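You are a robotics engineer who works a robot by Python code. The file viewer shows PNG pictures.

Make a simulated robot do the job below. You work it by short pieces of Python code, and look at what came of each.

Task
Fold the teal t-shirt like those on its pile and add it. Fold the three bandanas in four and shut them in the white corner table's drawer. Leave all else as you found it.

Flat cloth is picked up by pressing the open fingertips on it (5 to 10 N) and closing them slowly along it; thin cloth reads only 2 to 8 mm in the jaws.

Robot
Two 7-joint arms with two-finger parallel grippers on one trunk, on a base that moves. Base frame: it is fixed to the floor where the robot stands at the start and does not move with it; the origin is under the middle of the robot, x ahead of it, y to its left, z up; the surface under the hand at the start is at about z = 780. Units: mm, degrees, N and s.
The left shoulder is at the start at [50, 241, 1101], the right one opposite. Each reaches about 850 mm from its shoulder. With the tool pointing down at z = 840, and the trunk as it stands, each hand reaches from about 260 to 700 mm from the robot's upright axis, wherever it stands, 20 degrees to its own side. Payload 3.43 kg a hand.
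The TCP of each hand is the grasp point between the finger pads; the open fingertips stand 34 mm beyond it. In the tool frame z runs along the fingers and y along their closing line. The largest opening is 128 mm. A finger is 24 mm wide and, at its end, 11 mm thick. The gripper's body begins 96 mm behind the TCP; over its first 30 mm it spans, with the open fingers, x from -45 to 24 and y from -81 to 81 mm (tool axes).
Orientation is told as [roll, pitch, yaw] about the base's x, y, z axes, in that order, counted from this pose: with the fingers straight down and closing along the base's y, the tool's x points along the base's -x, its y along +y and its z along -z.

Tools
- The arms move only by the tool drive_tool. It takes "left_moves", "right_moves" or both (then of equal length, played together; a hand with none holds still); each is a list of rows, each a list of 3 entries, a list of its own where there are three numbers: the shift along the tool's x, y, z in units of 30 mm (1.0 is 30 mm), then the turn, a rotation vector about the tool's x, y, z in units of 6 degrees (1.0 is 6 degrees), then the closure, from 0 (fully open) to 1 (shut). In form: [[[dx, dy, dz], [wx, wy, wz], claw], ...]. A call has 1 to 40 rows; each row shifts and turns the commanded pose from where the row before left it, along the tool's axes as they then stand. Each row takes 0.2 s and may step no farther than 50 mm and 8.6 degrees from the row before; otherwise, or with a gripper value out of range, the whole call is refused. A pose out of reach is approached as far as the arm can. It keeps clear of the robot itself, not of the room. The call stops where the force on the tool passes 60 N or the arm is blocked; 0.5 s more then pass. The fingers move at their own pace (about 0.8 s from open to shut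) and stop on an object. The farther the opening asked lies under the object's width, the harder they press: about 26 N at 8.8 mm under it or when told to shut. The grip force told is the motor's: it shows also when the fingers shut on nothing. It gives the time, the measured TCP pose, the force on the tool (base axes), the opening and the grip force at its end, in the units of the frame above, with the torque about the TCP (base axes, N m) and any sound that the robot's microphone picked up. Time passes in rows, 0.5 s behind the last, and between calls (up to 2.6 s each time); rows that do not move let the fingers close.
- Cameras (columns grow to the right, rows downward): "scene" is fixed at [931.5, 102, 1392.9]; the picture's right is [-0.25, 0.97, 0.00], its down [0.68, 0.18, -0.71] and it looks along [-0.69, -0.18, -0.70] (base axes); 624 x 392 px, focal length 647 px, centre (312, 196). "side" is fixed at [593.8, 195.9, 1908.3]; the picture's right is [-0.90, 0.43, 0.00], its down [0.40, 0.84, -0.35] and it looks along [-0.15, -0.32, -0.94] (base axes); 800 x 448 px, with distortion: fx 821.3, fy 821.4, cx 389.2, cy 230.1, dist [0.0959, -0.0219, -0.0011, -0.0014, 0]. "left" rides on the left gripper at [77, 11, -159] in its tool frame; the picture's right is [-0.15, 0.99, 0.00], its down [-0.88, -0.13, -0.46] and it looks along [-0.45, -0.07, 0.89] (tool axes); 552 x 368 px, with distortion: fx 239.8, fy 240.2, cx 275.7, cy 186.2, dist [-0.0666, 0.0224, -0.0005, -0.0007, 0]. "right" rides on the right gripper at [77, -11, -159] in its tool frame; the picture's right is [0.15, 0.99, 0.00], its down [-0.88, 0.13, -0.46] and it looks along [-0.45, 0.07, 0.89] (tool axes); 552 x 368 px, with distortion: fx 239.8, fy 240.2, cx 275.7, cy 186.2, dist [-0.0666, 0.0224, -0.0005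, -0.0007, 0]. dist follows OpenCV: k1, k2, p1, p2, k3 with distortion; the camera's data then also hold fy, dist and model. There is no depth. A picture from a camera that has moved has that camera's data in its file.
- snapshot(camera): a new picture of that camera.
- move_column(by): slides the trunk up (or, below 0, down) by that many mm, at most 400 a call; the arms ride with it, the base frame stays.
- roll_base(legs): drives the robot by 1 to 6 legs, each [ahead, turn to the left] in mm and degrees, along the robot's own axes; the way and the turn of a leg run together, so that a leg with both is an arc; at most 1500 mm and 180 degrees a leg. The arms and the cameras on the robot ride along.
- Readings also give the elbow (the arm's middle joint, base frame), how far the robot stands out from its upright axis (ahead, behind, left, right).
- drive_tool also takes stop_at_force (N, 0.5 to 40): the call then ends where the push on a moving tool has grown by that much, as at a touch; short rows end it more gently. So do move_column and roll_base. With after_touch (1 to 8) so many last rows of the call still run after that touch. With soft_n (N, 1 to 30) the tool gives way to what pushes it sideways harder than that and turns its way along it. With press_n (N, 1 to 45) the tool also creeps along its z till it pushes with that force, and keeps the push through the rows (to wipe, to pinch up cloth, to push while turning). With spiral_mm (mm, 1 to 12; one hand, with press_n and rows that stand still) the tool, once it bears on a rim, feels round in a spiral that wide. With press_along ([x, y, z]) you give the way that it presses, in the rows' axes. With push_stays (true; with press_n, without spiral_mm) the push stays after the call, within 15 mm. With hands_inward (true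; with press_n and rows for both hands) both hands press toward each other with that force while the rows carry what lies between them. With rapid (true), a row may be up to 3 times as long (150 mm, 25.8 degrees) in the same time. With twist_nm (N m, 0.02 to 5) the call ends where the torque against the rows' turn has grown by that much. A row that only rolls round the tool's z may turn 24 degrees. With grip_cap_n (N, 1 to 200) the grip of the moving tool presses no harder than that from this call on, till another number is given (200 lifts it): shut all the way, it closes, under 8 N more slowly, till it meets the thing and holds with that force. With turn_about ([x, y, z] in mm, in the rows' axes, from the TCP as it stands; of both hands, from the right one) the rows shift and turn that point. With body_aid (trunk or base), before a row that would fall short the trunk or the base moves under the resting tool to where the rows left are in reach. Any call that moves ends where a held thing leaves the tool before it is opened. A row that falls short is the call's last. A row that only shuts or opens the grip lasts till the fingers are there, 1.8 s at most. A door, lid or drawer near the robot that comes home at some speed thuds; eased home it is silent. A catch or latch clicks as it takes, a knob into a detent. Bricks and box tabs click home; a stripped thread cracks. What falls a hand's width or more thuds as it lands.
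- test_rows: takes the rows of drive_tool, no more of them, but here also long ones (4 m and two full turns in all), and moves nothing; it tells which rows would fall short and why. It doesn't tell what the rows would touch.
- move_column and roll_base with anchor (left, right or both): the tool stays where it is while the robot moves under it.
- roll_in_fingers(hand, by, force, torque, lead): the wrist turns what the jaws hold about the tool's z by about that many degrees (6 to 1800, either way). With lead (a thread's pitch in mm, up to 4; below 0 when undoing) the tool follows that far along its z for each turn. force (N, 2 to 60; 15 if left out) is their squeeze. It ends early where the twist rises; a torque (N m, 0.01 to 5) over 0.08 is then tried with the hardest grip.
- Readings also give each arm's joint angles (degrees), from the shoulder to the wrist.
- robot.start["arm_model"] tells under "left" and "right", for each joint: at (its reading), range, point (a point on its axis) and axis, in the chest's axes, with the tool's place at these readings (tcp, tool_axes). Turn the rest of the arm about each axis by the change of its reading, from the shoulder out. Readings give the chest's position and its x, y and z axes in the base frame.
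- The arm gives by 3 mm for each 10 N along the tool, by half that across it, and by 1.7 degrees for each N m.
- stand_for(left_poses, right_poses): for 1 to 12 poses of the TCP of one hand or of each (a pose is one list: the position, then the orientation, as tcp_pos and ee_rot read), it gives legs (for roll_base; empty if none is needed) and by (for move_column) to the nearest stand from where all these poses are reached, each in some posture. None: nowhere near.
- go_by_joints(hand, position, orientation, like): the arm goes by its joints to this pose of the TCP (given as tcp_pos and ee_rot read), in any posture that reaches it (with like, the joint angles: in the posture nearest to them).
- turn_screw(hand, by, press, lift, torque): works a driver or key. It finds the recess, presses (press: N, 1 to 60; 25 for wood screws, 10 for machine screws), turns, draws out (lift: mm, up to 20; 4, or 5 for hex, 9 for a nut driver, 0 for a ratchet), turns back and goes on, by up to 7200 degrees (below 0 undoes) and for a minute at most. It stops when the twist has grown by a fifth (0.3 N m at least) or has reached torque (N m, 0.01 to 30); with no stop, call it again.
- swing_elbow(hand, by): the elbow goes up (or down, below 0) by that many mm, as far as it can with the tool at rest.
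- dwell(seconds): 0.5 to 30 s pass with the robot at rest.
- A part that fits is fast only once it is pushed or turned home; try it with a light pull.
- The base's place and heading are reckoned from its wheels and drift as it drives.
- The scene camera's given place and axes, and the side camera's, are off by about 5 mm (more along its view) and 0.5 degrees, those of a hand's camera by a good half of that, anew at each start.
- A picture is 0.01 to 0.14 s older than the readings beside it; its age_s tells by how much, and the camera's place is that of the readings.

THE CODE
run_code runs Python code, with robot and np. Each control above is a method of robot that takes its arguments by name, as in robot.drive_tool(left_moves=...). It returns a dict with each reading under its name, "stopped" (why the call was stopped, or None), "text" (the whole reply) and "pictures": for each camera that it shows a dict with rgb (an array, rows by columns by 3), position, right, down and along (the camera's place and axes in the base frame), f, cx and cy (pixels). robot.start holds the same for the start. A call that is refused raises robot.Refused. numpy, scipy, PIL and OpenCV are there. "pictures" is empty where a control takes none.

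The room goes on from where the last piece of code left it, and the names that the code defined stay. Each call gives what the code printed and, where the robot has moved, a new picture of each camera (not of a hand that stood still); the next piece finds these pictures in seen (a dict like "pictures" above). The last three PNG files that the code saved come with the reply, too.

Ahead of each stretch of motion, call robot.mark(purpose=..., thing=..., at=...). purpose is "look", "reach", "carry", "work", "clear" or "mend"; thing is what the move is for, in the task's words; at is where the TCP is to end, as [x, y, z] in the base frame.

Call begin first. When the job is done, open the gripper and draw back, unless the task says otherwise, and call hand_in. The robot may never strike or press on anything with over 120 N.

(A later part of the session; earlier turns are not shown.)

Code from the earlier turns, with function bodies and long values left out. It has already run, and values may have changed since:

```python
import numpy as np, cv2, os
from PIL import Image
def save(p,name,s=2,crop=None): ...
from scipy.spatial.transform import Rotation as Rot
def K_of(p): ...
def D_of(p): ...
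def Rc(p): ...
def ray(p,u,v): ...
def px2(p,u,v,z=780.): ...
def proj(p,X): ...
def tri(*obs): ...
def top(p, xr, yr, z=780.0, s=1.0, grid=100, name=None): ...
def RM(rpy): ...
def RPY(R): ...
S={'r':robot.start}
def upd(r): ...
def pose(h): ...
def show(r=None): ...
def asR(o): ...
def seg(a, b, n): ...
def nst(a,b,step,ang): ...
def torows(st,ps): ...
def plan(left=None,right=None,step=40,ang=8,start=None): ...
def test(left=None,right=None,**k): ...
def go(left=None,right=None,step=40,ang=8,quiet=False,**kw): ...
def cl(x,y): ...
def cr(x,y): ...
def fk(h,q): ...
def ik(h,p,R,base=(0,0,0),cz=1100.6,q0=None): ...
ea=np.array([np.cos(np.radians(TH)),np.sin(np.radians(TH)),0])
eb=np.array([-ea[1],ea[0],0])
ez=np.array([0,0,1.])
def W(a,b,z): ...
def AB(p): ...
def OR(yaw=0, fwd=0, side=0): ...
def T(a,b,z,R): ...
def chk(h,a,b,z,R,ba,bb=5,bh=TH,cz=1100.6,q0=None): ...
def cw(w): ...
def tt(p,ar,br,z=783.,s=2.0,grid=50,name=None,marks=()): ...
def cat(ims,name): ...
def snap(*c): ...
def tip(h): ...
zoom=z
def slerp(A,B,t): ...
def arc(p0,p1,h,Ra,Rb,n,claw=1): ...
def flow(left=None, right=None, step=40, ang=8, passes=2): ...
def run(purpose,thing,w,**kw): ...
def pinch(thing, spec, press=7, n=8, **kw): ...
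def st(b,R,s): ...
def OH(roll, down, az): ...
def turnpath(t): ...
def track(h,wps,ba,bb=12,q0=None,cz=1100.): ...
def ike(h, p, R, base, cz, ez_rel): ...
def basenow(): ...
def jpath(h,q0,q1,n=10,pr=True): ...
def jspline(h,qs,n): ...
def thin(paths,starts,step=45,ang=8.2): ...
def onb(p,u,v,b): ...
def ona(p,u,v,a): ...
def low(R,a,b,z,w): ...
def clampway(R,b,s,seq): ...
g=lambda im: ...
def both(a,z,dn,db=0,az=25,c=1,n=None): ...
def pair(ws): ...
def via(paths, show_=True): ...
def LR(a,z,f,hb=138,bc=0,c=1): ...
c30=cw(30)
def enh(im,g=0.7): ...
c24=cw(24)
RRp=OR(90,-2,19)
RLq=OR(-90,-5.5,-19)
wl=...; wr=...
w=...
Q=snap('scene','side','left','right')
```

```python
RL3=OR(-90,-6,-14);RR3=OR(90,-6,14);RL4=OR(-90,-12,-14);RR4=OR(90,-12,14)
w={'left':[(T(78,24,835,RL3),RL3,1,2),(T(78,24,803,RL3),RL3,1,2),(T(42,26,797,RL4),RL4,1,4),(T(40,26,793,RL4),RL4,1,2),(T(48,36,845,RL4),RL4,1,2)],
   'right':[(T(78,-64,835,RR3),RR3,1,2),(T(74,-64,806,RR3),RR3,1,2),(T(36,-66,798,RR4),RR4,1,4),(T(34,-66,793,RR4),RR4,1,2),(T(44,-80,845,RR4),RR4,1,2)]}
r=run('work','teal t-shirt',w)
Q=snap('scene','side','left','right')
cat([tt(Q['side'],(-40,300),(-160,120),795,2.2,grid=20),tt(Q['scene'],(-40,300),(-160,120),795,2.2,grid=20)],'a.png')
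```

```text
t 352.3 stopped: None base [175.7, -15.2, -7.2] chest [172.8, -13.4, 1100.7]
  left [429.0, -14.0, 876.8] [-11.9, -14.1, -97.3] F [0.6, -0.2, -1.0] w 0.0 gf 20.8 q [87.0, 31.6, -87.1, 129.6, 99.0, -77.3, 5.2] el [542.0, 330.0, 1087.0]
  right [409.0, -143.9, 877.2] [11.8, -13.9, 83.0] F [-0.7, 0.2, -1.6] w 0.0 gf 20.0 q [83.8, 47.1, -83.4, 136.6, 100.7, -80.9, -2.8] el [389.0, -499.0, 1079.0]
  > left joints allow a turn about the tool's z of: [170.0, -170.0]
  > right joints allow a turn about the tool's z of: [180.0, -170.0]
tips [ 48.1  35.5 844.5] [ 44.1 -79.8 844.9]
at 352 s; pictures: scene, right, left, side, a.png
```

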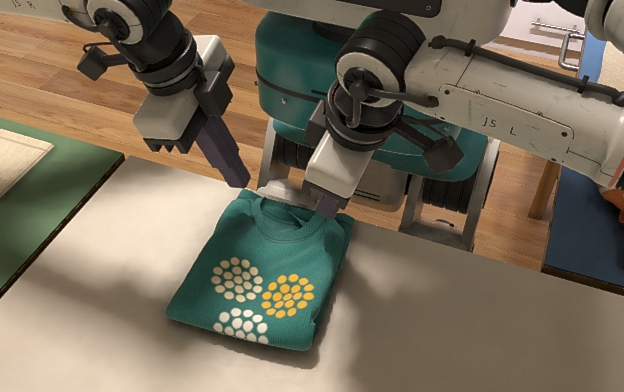

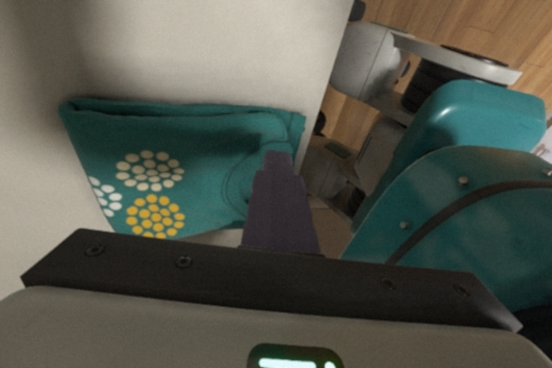

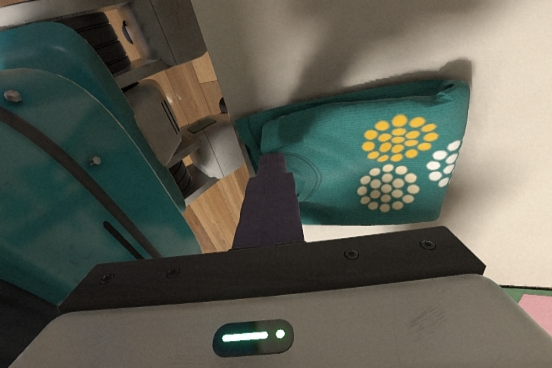

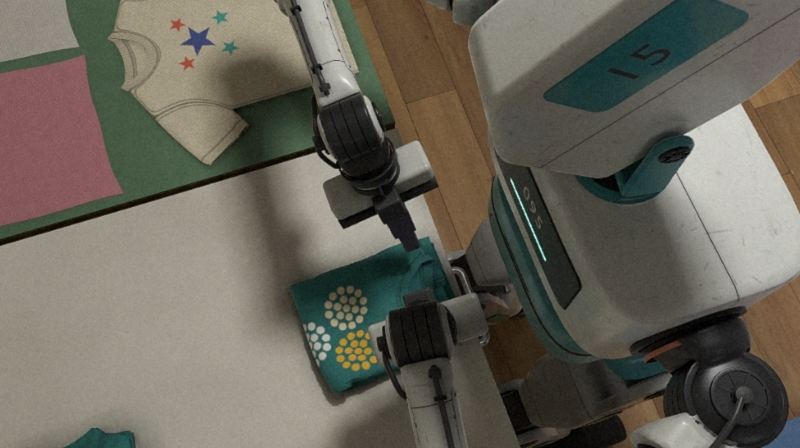

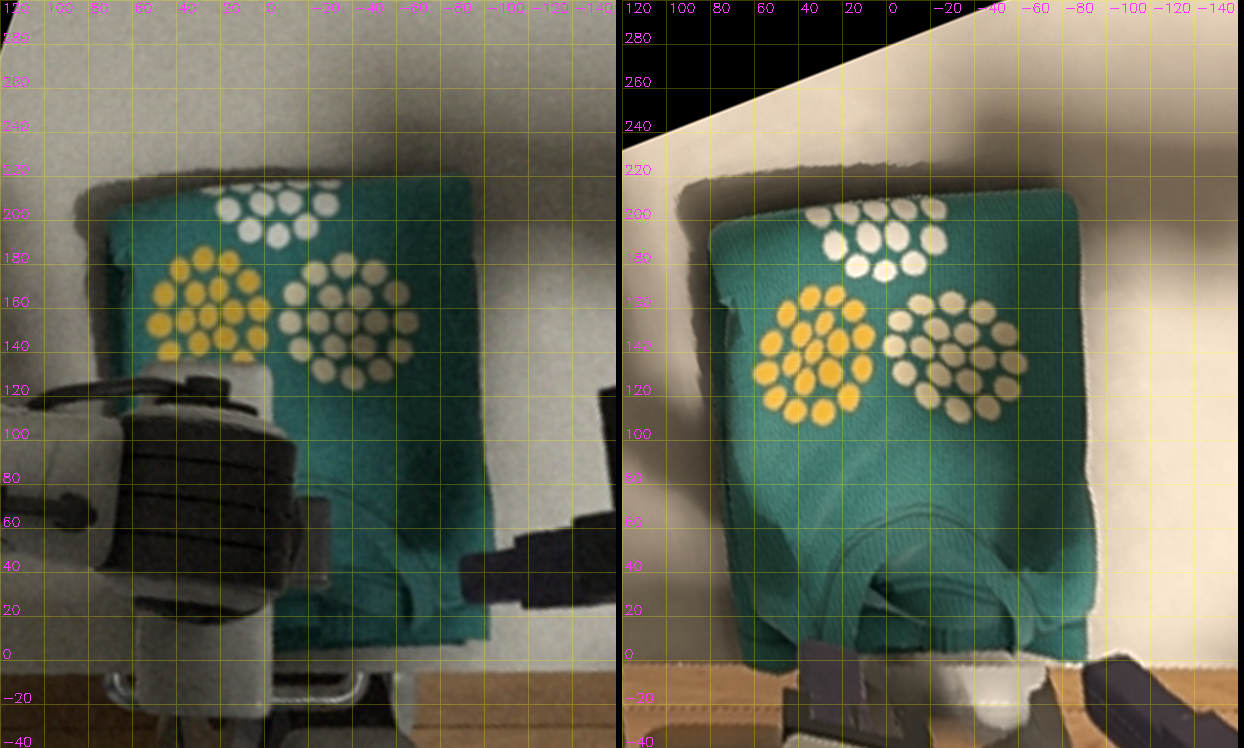

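```python
ba=-199.4;bb=13
def RZ(d): return Rot.from_euler('z',d,degrees=True).as_matrix()
def RAx(ax,d): return Rot.from_rotvec(np.array(ax,float)*np.radians(d)).as_matrix()
ql=np.array(S['r']['left_joint angles'])
for tilt in (38,44):
    Rc0=OR(-90,-10,-tilt)
    q=chk('left',205,-20,790,RZ(4)@Rc0,ba,bb,q0=ql)
    q=chk('left',150,-20,1000,RZ(4)@Rc0,ba,bb,q0=q)
    q=chk('left',350,20,1050,RAx(ea,-10)@RZ(50)@Rc0,ba,bb,q0=q)
    for (b_,z_,e_) in ((30,1030,0),(30,1030,-20),(120,950,-25),(205,850,-30),(205,850,-10)):
        q=chk('left',556,b_,z_,RAx(ea,e_)@RZ(90)@Rc0,ba,bb,q0=q)
print((RAx(ea,-20)@RZ(90)@Rc0)[:,2]@np.c_[ea,eb,ez])
```

```text
left (205, -20, 790) err 0.0 [ 70.  34. -83. 102.  99. -58. -31.] elbow [302. 400. -89.] wrist [ 440.  133. -101.]
left (150, -20, 1000) err 0.0 [ 92.  36. -71. 113. 115. -72. -11.] elbow [311. 409.  15.] wrist [385. 133. 109.]
left (350, 20, 1050) err 0.0 [ 96.  39. -74.  98.  98. -61.  20.] elbow [301. 421.  31.] wrist [454. 182. 131.]
left (556, 30, 1030) err 0.0 [104.   2. -88.  40.  81. -66.  37.] elbow [352. 233.  74.] wrist [592.  64. 139.]
left (556, 30, 1030) err 0.0 [ 97.  15. -81.  53.  86. -55.  43.] elbow [352. 301.  43.] wrist [592. 133. 110.]
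left (556, 120, 950) err 0.0 [ 86.  30. -78.  63.  90. -47.  35.] elbow [328. 378. -15.] wrist [592. 238.  20.]
left (556, 205, 850) err 0.0 [ 71.  36. -69.  56. 102. -41.  10.] elbow [300. 408. -80.] wrist [592. 337. -92.]
left (556, 205, 850) err 0.0 [ 79.  33. -80.  61.  80. -47.  27.] elbow [316. 394. -46.] wrist [592. 274. -52.]
left (205, -20, 790) err 0.0 [ 65.  37. -80. 102. 101. -54. -38.] elbow [ 286.  414. -104.] wrist [ 438.  154. -119.]
left (150, -20, 1000) err 0.0 [ 87.  40. -69. 116. 115. -67. -14.] elbow [299. 427.  -4.] wrist [383. 154.  91.]
left (350, 20, 1050) err 0.0 [ 91.  42. -71. 104.  92. -56.  22.] elbow [292. 436.  12.] wrist [438. 192. 111.]
left (556, 30, 1030) err 0.0 [101.   8. -86.  53.  70. -63.  46.] elbow [354. 263.  60.] wrist [571.  64. 121.]
left (556, 30, 1030) err 0.0 [ 94.  18. -79.  63.  74. -52.  53.] elbow [350. 319.  26.] wrist [571. 126.  93.]
left (556, 120, 950) err 0.0 [ 83.  33. -77.  71.  78. -41.  45.] elbow [320. 393. -28.] wrist [571. 230.   3.]
left (556, 205, 850) err 0.0 [ 67.  39. -68.  64.  94. -33.  17.] elbow [285. 421. -93.] wrist [ 571.  328. -108.]
left (556, 205, 850) err 0.0 [ 74.  36. -76.  69.  68. -42.  35.] elbow [303. 409. -66.] wrist [571. 271. -70.]
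[ 0.7 -0.4 -0.6]
at 352 s; pictures: none, as the robot has not moved
```

```python
Rc0=OR(-90,-8.5,-34);Rpk=RZ(4)@Rc0;c54=cw(54)
w=flow(left=[(T(150,5,860,OR(-90,-10,-26)),OR(-90,-10,-26),c54),(T(201,-15,845,Rpk),Rpk,c54),(T(200,-19,822,Rpk),Rpk,c54)],
       right=[(T(90,-160,885,OR(60,-4,6)),OR(60,-4,6),c30),(T(125,-205,900,OR(35)),OR(35),c30),(T(135,-215,900,OR(25)),OR(25),c30)])
r=run('reach','teal t-shirt',w)
Q=snap('scene','side','left','right')
cat([tt(Q['side'],(-40,300),(-160,120),795,2.2,grid=20),tt(Q['scene'],(-40,300),(-160,120),795,2.2,grid=20),tt(Q['left'],(-40,300),(-160,120),795,2.2,grid=20)],'b.png')
```

```text
t 355.6 stopped: None base [175.7, -15.2, -7.2] chest [172.6, -13.4, 1099.6]
  left [570.3, -75.8, 850.5] [-9.1, -33.9, -92.5] F [0.4, -0.2, 0.9] w 54.1 gf 0.1 q [75.9, 33.6, -82.9, 105.3, 97.7, -62.6, -21.8] el [531.0, 341.0, 1036.0]
  right [477.4, -280.6, 933.6] [0.4, -0.1, 18.3] F [-1.6, 1.4, -0.8] w 30.1 gf 0.0 q [98.0, 60.7, -83.6, 129.9, 101.9, -97.3, 44.9] el [326.0, -538.0, 1125.0]
  > left joints allow a turn about the tool's z of: [150.0, -230.0]
  > right joints allow a turn about the tool's z of: [130.0, -220.0]
tips [199.  -19.7 822.6] [ 135.6 -214.9  899.6]
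at 356 s; pictures: scene, right, left, side, b.png
```

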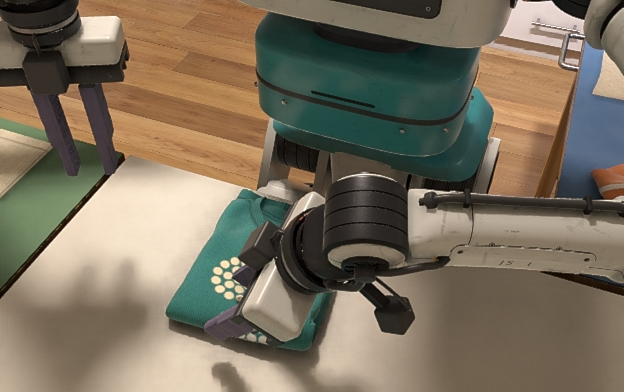

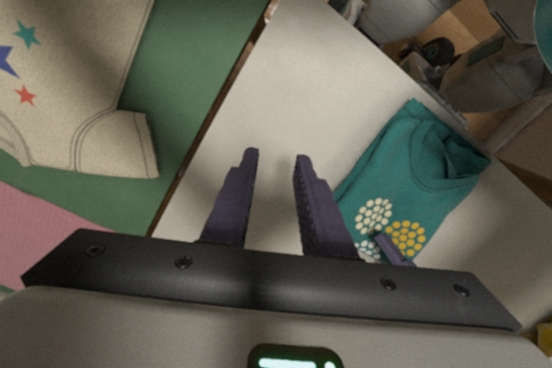

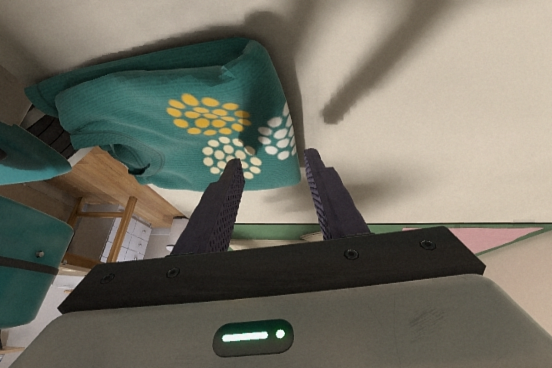

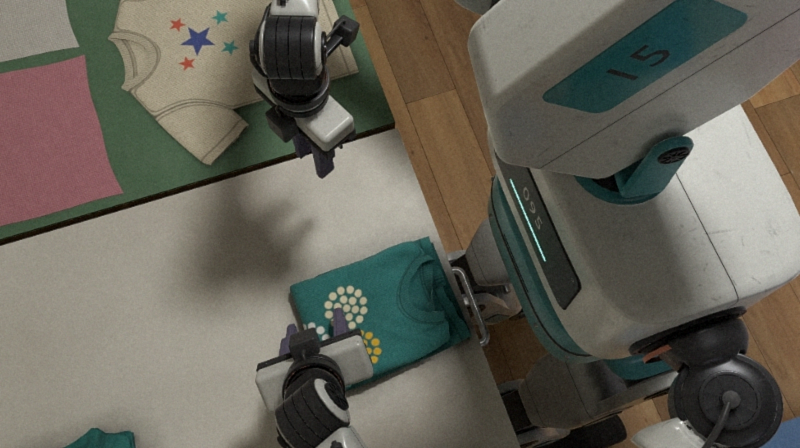

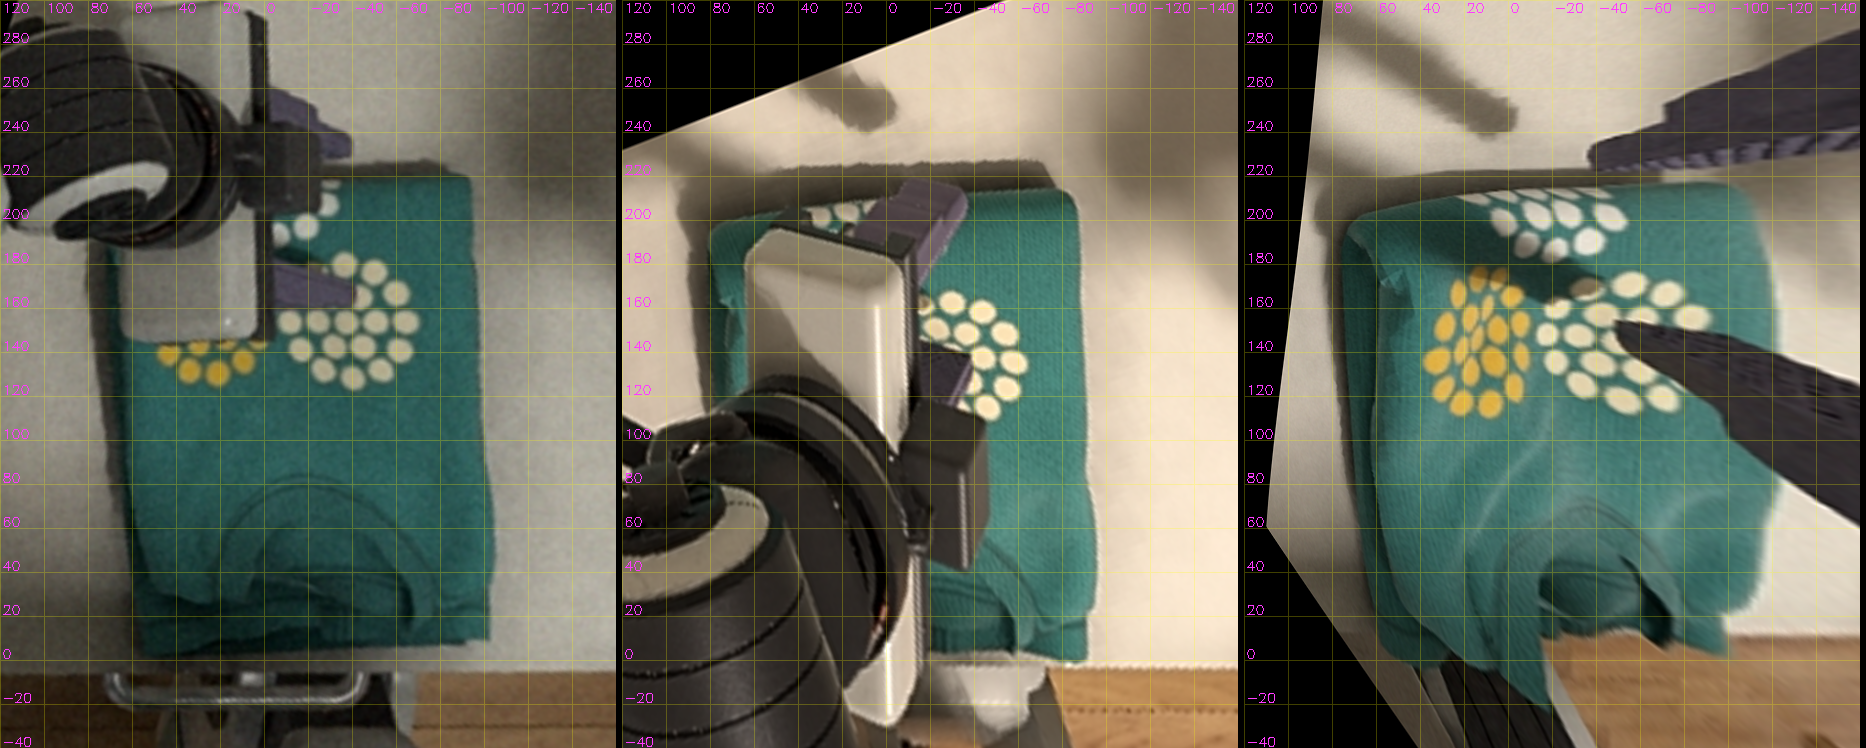

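```python
Rc0=OR(-90,-6.5,-34);Rpk=RZ(4)@Rc0
yax=Rpk[:,1]*np.sign(-Rpk[:,1]@ea)
r=pinch('teal t-shirt',{'left':(198,-20,797,Rpk,22*yax)},press=7,n=9,press_along=[float(v) for v in (Rpk.T@np.array([0,0,-1.]))])
Q=snap('scene','side','left','right')
cat([enh(zoom(Q['left'],(120,40,400,250),3)),enh(zoom(Q['scene'],(140,170,380,380),3))],'a.png')
```

```text
t 360.0 stopped: None base [175.7, -15.2, -7.2] chest [172.3, -13.3, 1099.6]
  left [547.8, -73.5, 821.3] [-6.2, -34.3, -93.4] F [2.3, 0.4, 7.2] w 7.0 gf 23.8 q [72.3, 35.6, -85.4, 111.4, 89.1, -57.9, -17.1] el [522.0, 352.0, 1021.0]
  right [477.3, -280.5, 933.8] [0.4, -0.1, 18.3] F [-1.4, 1.4, -0.6] w 30.1 gf 0.1 q [98.0, 60.7, -83.6, 129.9, 101.9, -97.3, 44.9] el [326.0, -538.0, 1125.0]
  > left joints allow a turn about the tool's z of: [150.0, -190.0]
tips [177.8 -20.3 793.4] [ 135.5 -214.8  899.8]
at 360 s; pictures: scene, left, side, a.png
```

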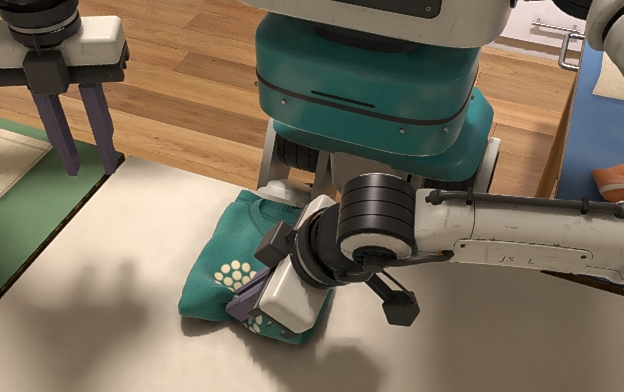

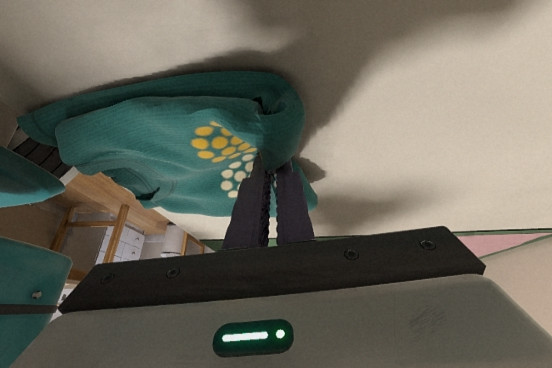

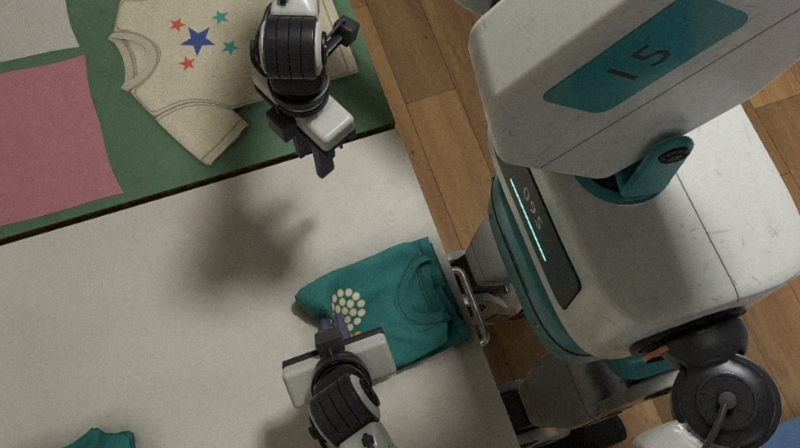

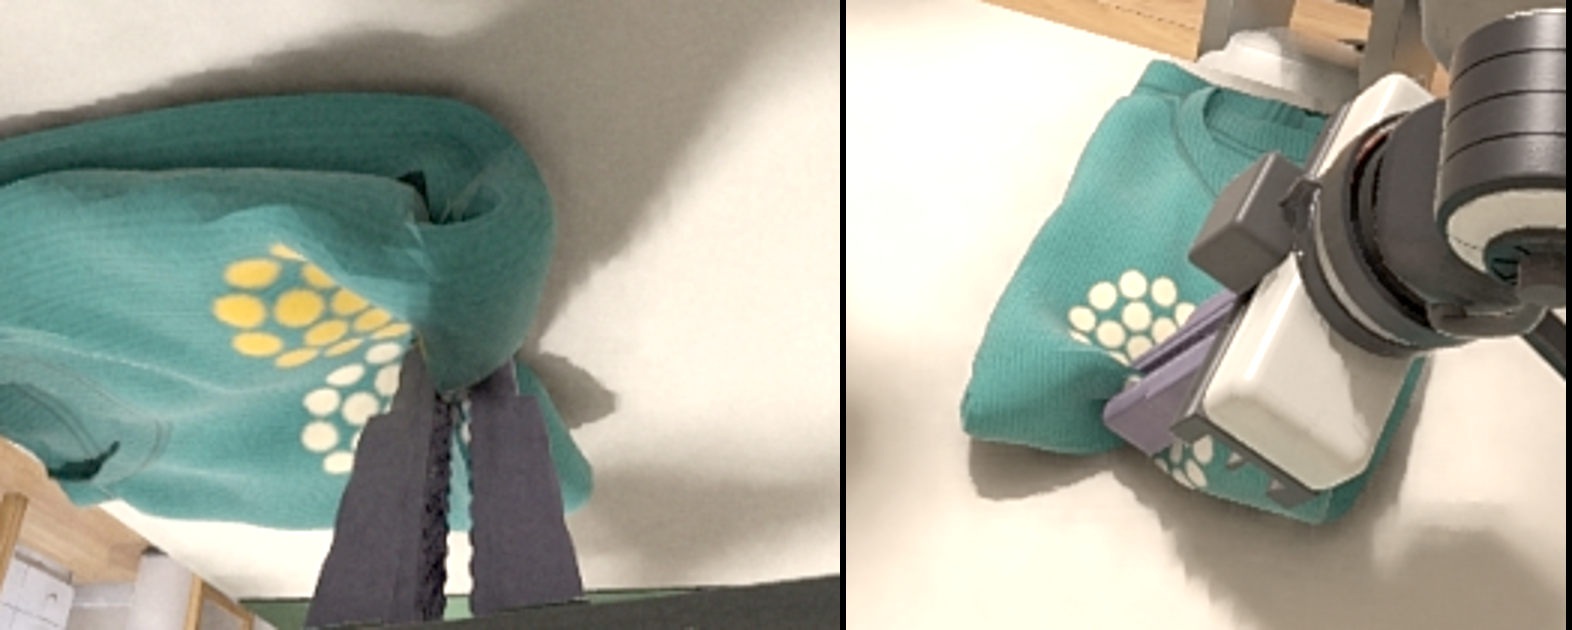

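```python
Rh=RZ(4)@OR(-90,0,-34)
w=flow(left=[(T(176,-20,840,Rpk),Rpk,1),(T(160,-20,920,Rpk),Rpk,1),(T(165,-18,1010,Rh),Rh,1)],step=16)
r=run('carry','teal t-shirt',w)
Q=snap('scene','side','left','right')
cat([enh(zoom(Q['right'],(280,60,552,368),2)),enh(zoom(Q['scene'],(120,60,400,380),2))],'b.png')
```

```text
t 365.4 stopped: None base [175.7, -15.2, -7.2] chest [172.7, -13.4, 1099.3]
  left [530.7, -69.5, 1034.3] [-0.2, -33.6, -92.9] F [0.6, 0.1, -1.4] w 6.7 gf 23.0 q [95.6, 34.2, -69.9, 117.1, 105.2, -74.7, 0.3] el [535.0, 345.0, 1132.0]
  right [477.6, -280.6, 933.6] [0.4, -0.1, 18.3] F [-0.7, 1.0, -0.6] w 30.1 gf 0.0 q [98.1, 60.7, -83.6, 129.9, 102.0, -97.4, 44.9] el [326.0, -538.0, 1125.0]
  > left joints allow a turn about the tool's z of: [170.0, -210.0]
tips [ 164.   -17.9 1006. ] [ 135.8 -214.9  899.6]
at 365 s; pictures: scene, left, side, b.png
```

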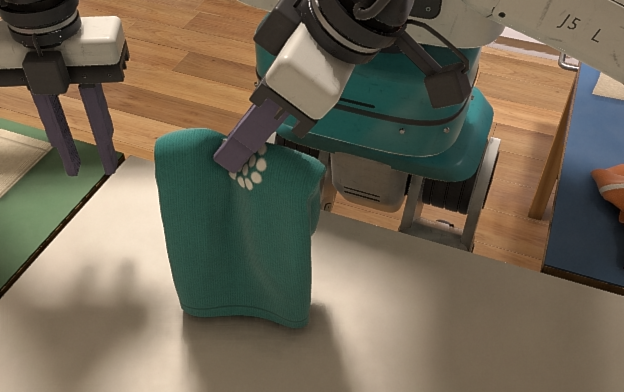

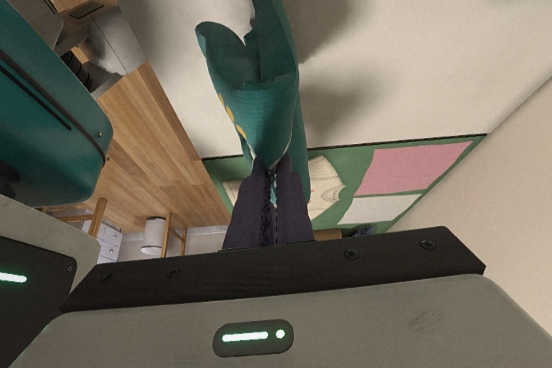

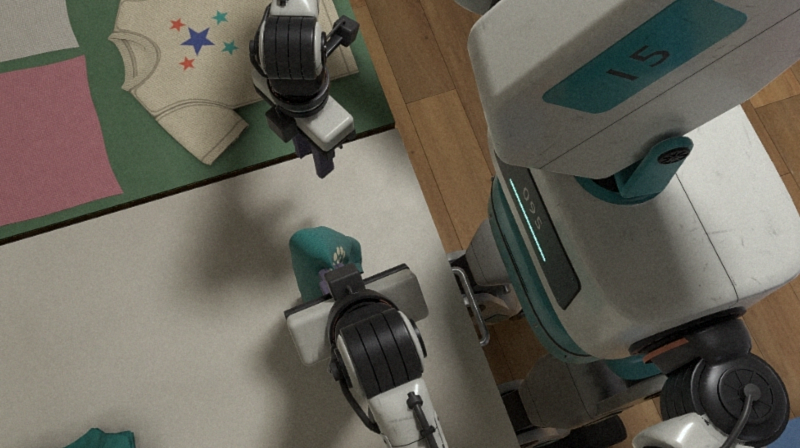

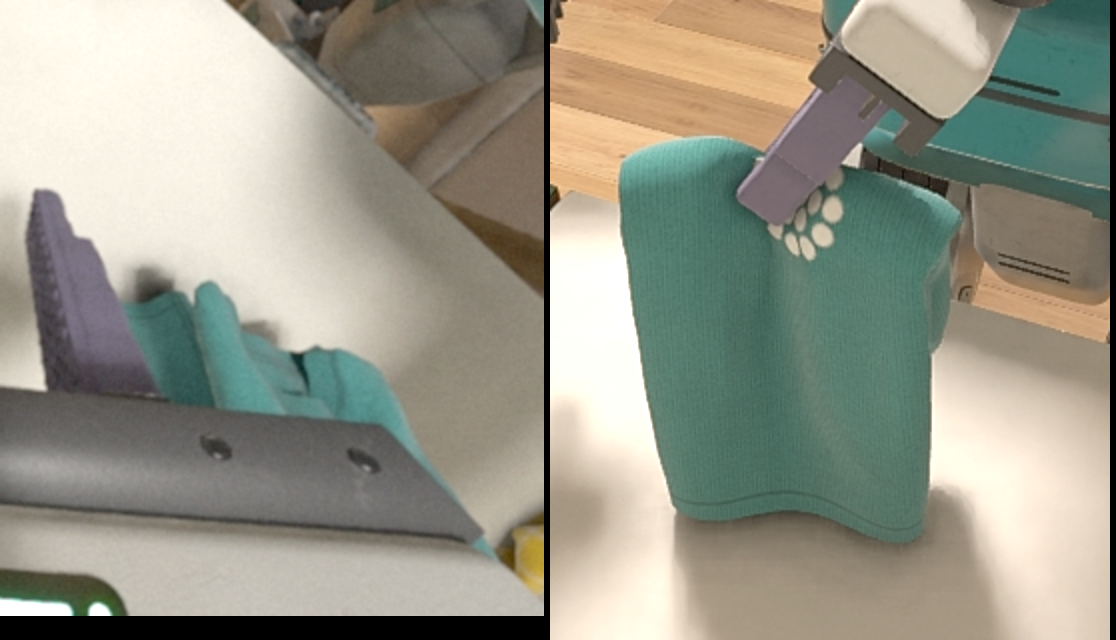

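```python
for u,v in ((186,311),(245,306),(305,325)):
    o,d=ray(Q['scene'],u,v)
    print([AB(o+d*(z_-o[2])/d[2]).round() for z_ in (800,815,830)])
Rb=OR(-90,0,-34)
def RP(e,yaw=90): return RAx(ea,e)@RZ(yaw)@Rb
w=flow(left=[(T(260,0,1045,RP(-3,35)),RP(-3,35),1),(T(450,30,1050,RP(-12,78)),RP(-12,78),1),(T(553,40,1040,RP(-18)),RP(-18),1)],step=22,ang=5)
w['left'].append((None,None,None,4))
r=run('carry','teal t-shirt',w)
Q=snap('scene','side','left','right')
cat([enh(zoom(Q['left'],(0,0,552,260),2)),enh(zoom(Q['side'],(0,300,260,448),3))],'a.png')
cat([tt(Q['left'],(400,700),(-80,320),820,2.2,grid=20)],'c.png')
```

```text
[array([203., -62., 800.]), array([211., -55., 815.]), array([220., -47., 830.])]
[array([173.,  -4., 800.]), array([182.,   2., 815.]), array([191.,   7., 830.])]
[array([172.,  67., 800.]), array([181.,  71., 815.]), array([190.,  75., 830.])]
t 373.1 stopped: None base [175.7, -15.2, -7.2] chest [172.6, -13.4, 1098.7]
  left [905.0, -66.4, 1066.9] [-21.4, -32.3, 4.9] F [1.0, -1.4, 0.9] w 6.1 gf 20.3 q [101.8, 4.4, -78.5, 38.3, 80.8, -69.4, 40.8] el [553.0, 186.0, 1166.0]
  right [477.5, -280.6, 933.6] [0.4, -0.1, 18.3] F [-0.5, -0.1, -0.1] w 30.1 gf 0.1 q [98.1, 60.7, -83.5, 129.9, 102.1, -97.4, 44.9] el [326.0, -538.0, 1125.0]
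  > left joints allow a turn about the tool's z of: [210.0, -130.0]
tips [ 553.1   40.9 1040.1] [ 135.7 -214.9  899.6]
at 373 s; pictures: scene, left, side, a.png, c.png
```

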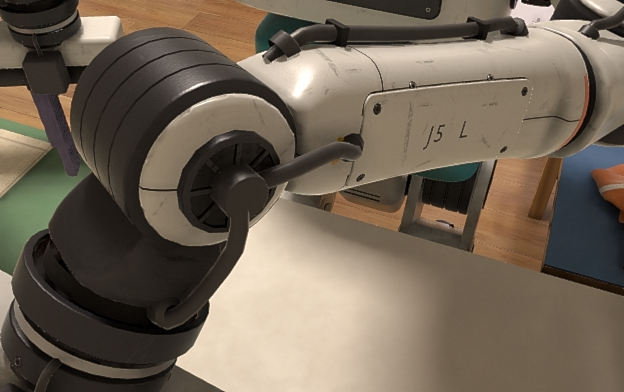

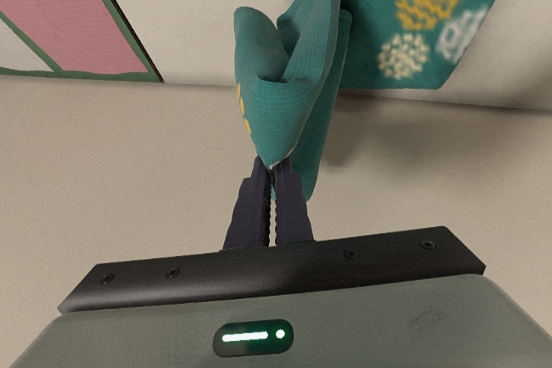

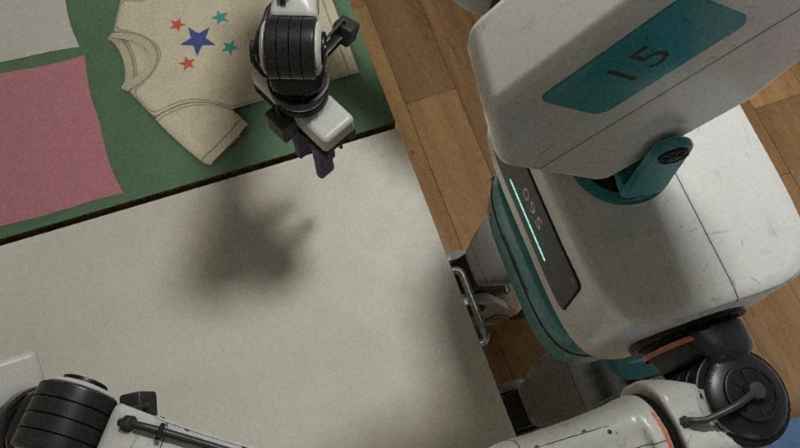

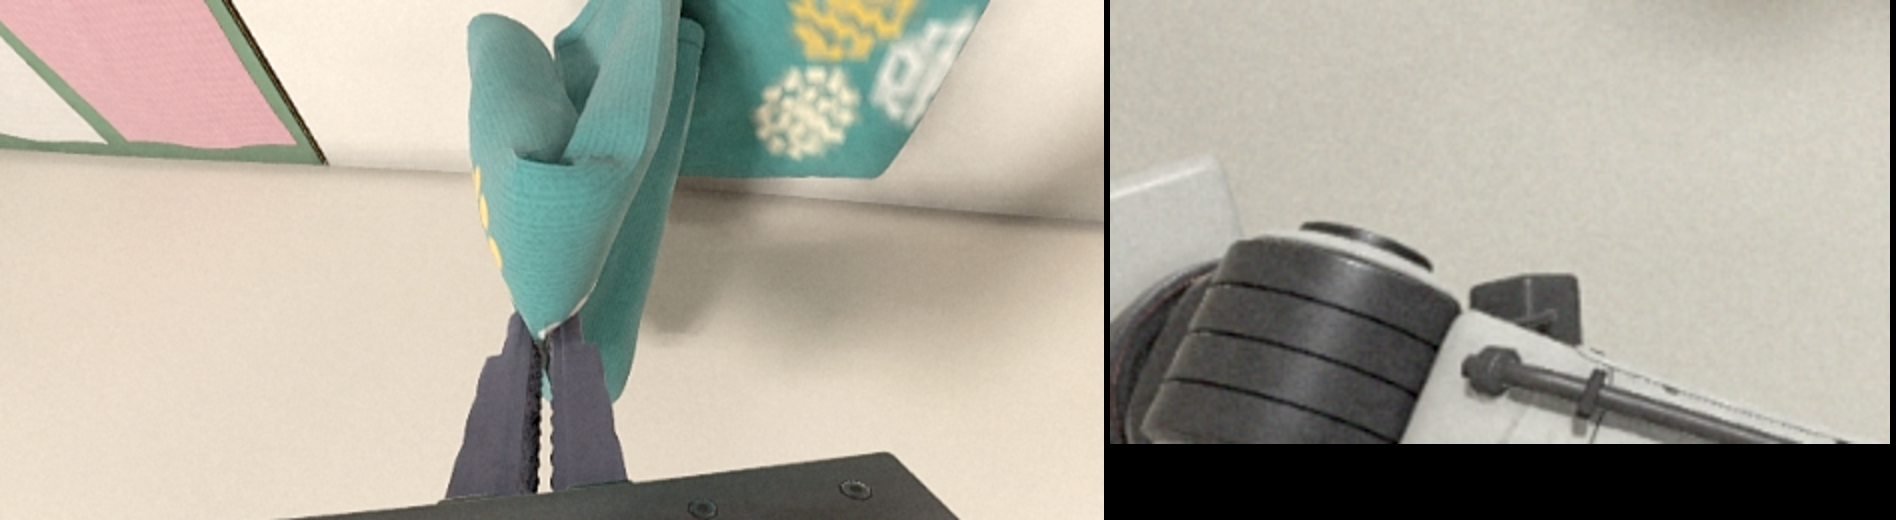

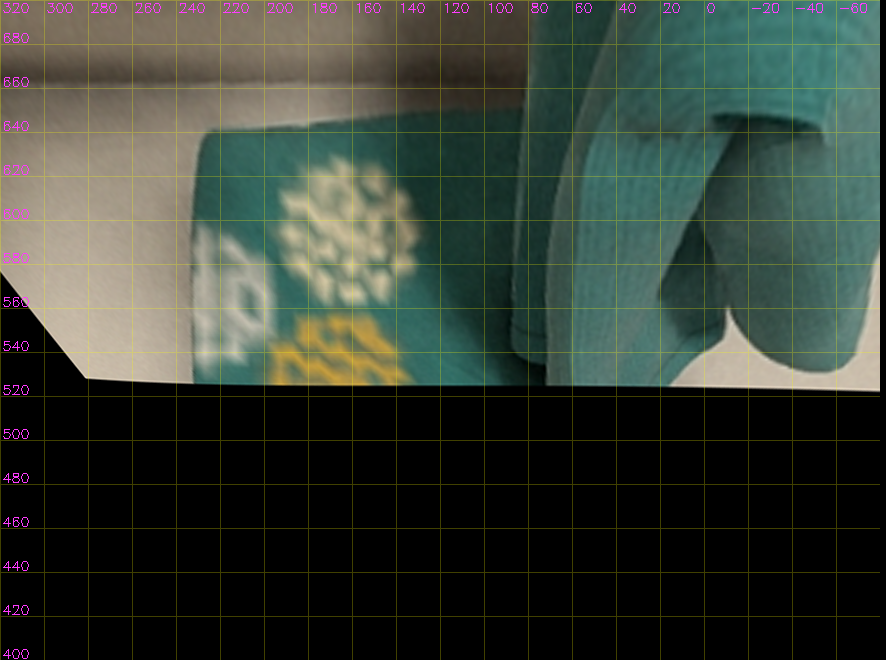

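```python
print(AB(np.array(Q['left']['position'])))
def along(p,u,v,zs):
    o,d=ray(p,u,v);return [AB(o+d*(z_-o[2])/d[2]).round().tolist() for z_ in zs]
for n_,(u,v),zs in (('hem far',(351,12),(830,850,880,900)),('fold far corner',(308,198),(1040,1055,1070)),('near corner',(258,80),(1030,1045,1060)),('top half near',(240,10),(950,1000,1020)),('flap end',(279,22),(850,900,950))):
    print(n_,along(Q['left'],u,v,zs))
Image.fromarray(enh(zoom(Q['left'],(200,0,400,220),4))).save('d.png')
Image.fromarray(enh(zoom(Q['right'],(250,100,552,368),3))).save('e.png')
```

```text
[ 380.4   87.7 1148.9]
hem far [[534.0, 86.0, 830.0], [524.0, 86.0, 850.0], [510.0, 87.0, 880.0], [500.0, 87.0, 900.0]]
fold far corner [[614.0, 69.0, 1040.0], [582.0, 72.0, 1055.0], [550.0, 74.0, 1070.0]]
near corner [[477.0, 37.0, 1030.0], [464.0, 43.0, 1045.0], [452.0, 50.0, 1060.0]]
top half near [[474.0, -0.0, 950.0], [451.0, 22.0, 1000.0], [441.0, 31.0, 1020.0]]
flap end [[535.0, 3.0, 850.0], [509.0, 17.0, 900.0], [484.0, 31.0, 950.0]]
at 373 s; pictures: d.png, e.png
```

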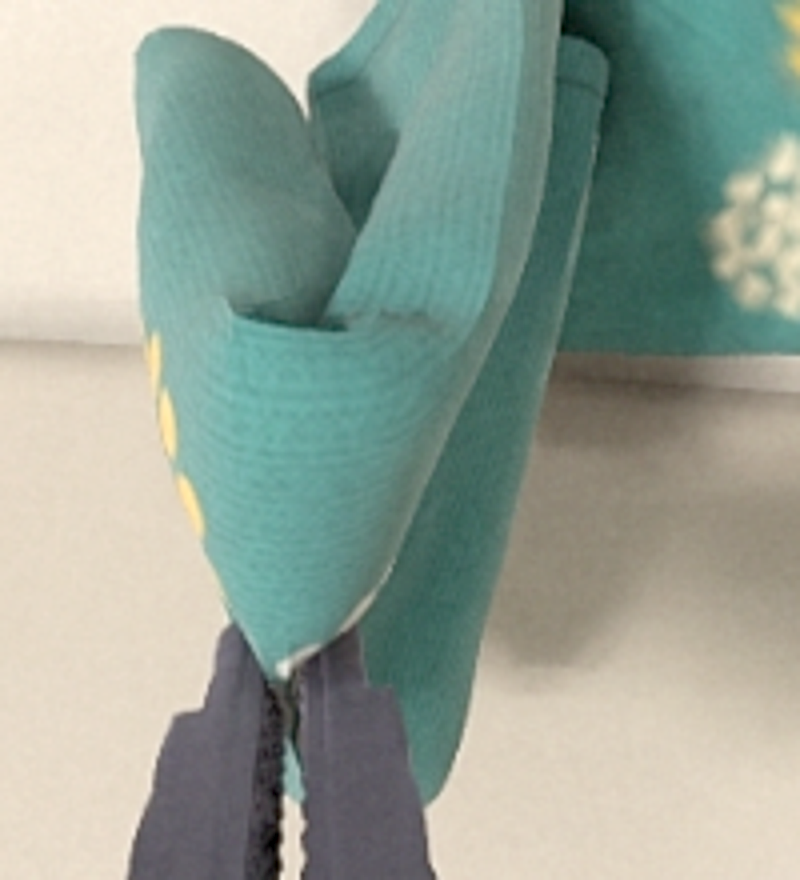

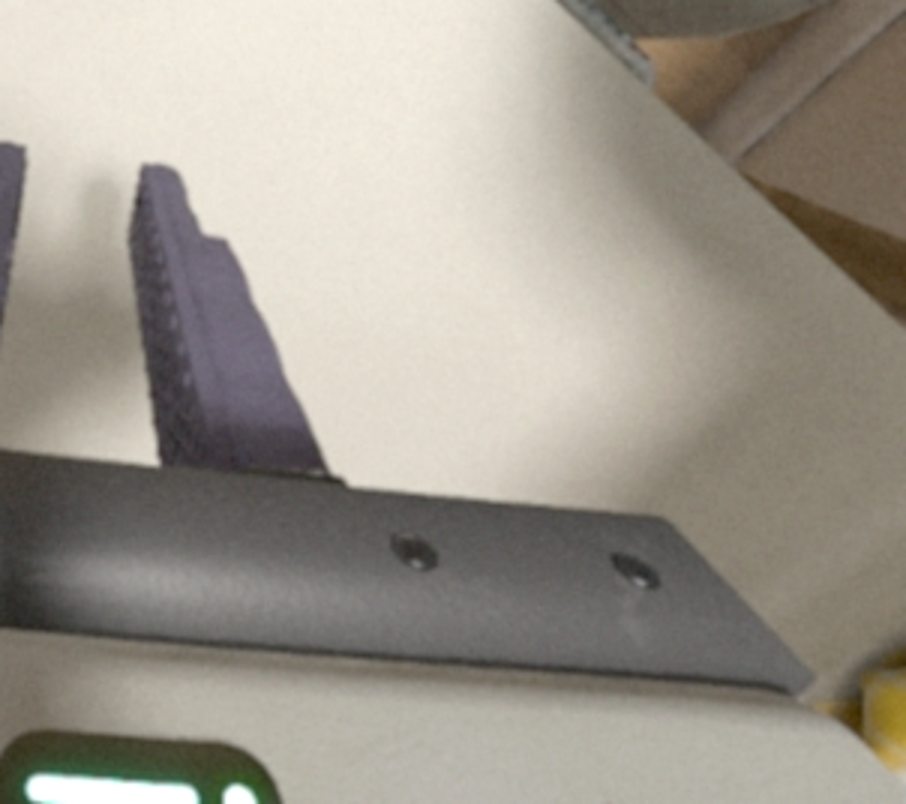

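```python
r=run('carry','teal t-shirt',{'left':[(T(556,20,1072,RP(-20)),RP(-20),1,4),(None,None,None,4)]})
Q=snap('left','side')
print(AB(np.array(Q['left']['position'])))
Image.fromarray(enh(zoom(Q['left'],(140,0,500,220),3))).save('a.png')
```

```text
t 375.3 stopped: None base [175.7, -15.2, -7.2] chest [172.7, -13.4, 1098.7]
  left [905.4, -86.8, 1098.7] [-23.9, -31.6, 6.1] F [1.6, -1.3, -0.4] w 6.1 gf 20.7 q [105.2, -3.3, -75.4, 24.7, 82.7, -70.6, 35.2] el [540.9, 147.0, 1184.0]
  right [477.6, -280.6, 933.6] [0.4, -0.1, 18.3] F [-0.5, 0.2, -0.5] w 30.1 gf 0.0 q [98.1, 60.7, -83.5, 129.9, 102.1, -97.4, 44.9] el [326.0, -538.0, 1125.0]
  > left joints allow a turn about the tool's z of: [200.0, -130.0]
tips [ 555.8   19.6 1072.2] [ 135.8 -214.9  899.6]
[ 383.7   71.1 1179.8]
at 375 s; pictures: scene, left, side, a.png
```

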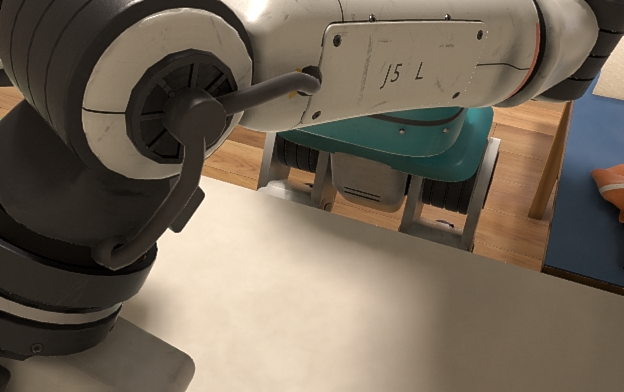

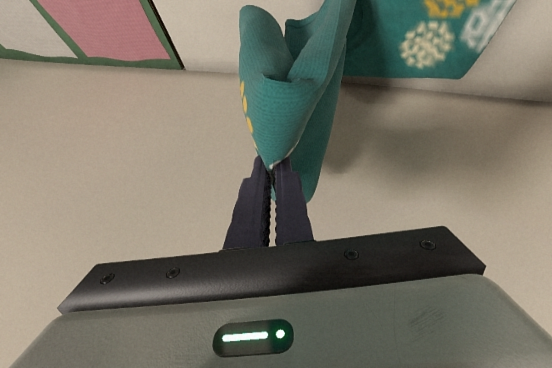

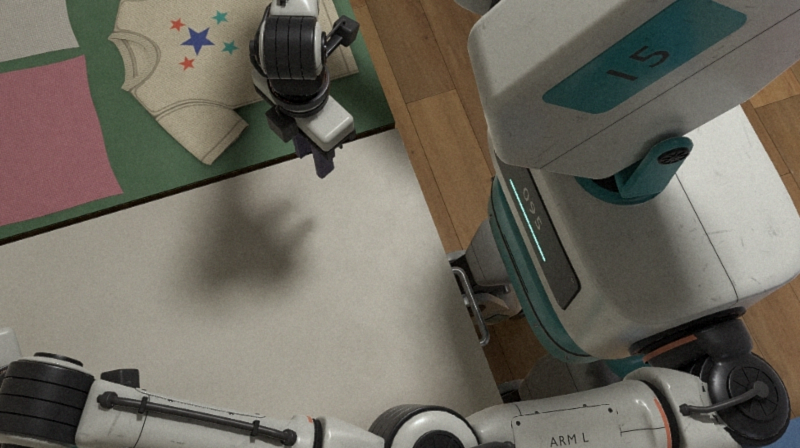

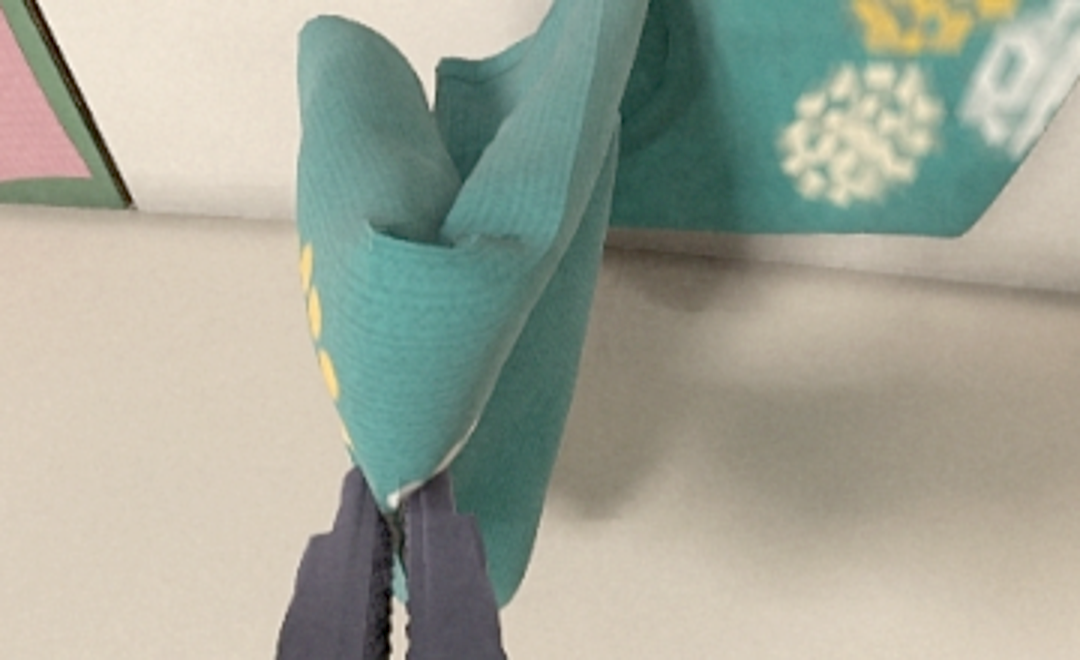

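```python
for n_,(u,v),zs in (('hem far',(346,38),(845,860,875)),('fold far corner',(308,200),(1060,1075,1090)),('near corner',(266,78),(1060,1075)),('top half near',(245,6),(900,950,1000)),('flap end',(286,20),(850,865,880)),('near edge',(352,1),(900,950,1000)),('pile far fold corner',(461,78),(815,822)),('pile far edge',(345,76),(815,822))):
    print(n_,along(Q['left'],u,v,zs))
```

```text
hem far [[576.0, 54.0, 845.0], [567.0, 55.0, 860.0], [558.0, 56.0, 875.0]]
fold far corner [[645.0, 45.0, 1060.0], [613.0, 49.0, 1075.0], [580.0, 52.0, 1090.0]]
near corner [[479.0, 20.0, 1060.0], [467.0, 26.0, 1075.0]]
top half near [[512.0, -59.0, 900.0], [489.0, -35.0, 950.0], [466.0, -12.0, 1000.0]]
flap end [[552.0, -27.0, 850.0], [544.0, -22.0, 865.0], [537.0, -18.0, 880.0]]
near edge [[507.0, 58.0, 900.0], [485.0, 61.0, 950.0], [463.0, 63.0, 1000.0]]
pile far fold corner [[643.0, 230.0, 815.0], [638.0, 227.0, 822.0]]
pile far edge [[657.0, 59.0, 815.0], [652.0, 59.0, 822.0]]
at 375 s; pictures: none, as the robot has not moved
```

```python
def RQ(e,t): return RAx(ea,e)@RZ(90)@OR(-90,0,-t)
pts=[(570,-8,1058,-22,41),(572,-4,1042,-22,41),(570,50,1030,-22,40),(568,110,975,-22,38)]
w=flow(left=[(T(a_,b_,z_,RQ(e_,t_)),RQ(e_,t_),1) for a_,b_,z_,e_,t_ in pts],step=12,passes=1)
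r=run('carry','teal t-shirt',w)
Q=snap('left','side')
print(AB(np.array(Q['left']['position'])))
Image.fromarray(enh(zoom(Q['left'],(60,0,500,240),3))).save('b.png')
cat([tt(Q['left'],(440,700),(-80,320),822,2.2,grid=20)],'c.png')
```

```text
t 380.2 stopped: None base [175.7, -15.2, -7.2] chest [172.6, -13.6, 1099.0]
  left [926.3, 1.6, 999.8] [-27.2, -34.9, 9.5] F [-0.7, -1.6, -0.2] w 6.1 gf 20.5 q [93.8, 20.4, -81.8, 55.5, 79.6, -57.3, 44.7] el [557.0, 272.0, 1121.0]
  right [477.5, -280.8, 933.6] [0.4, -0.1, 18.3] F [-0.6, 0.5, 0.2] w 30.1 gf 0.1 q [98.1, 60.7, -83.6, 129.9, 102.0, -97.4, 44.9] el [326.0, -538.0, 1125.0]
  > left joints allow a turn about the tool's z of: [210.0, -130.0]
tips [567.8 109.6 975. ] [ 135.7 -215.1  899.6]
[ 387.5  159.3 1069. ]
at 380 s; pictures: scene, left, side, b.png, c.png
```

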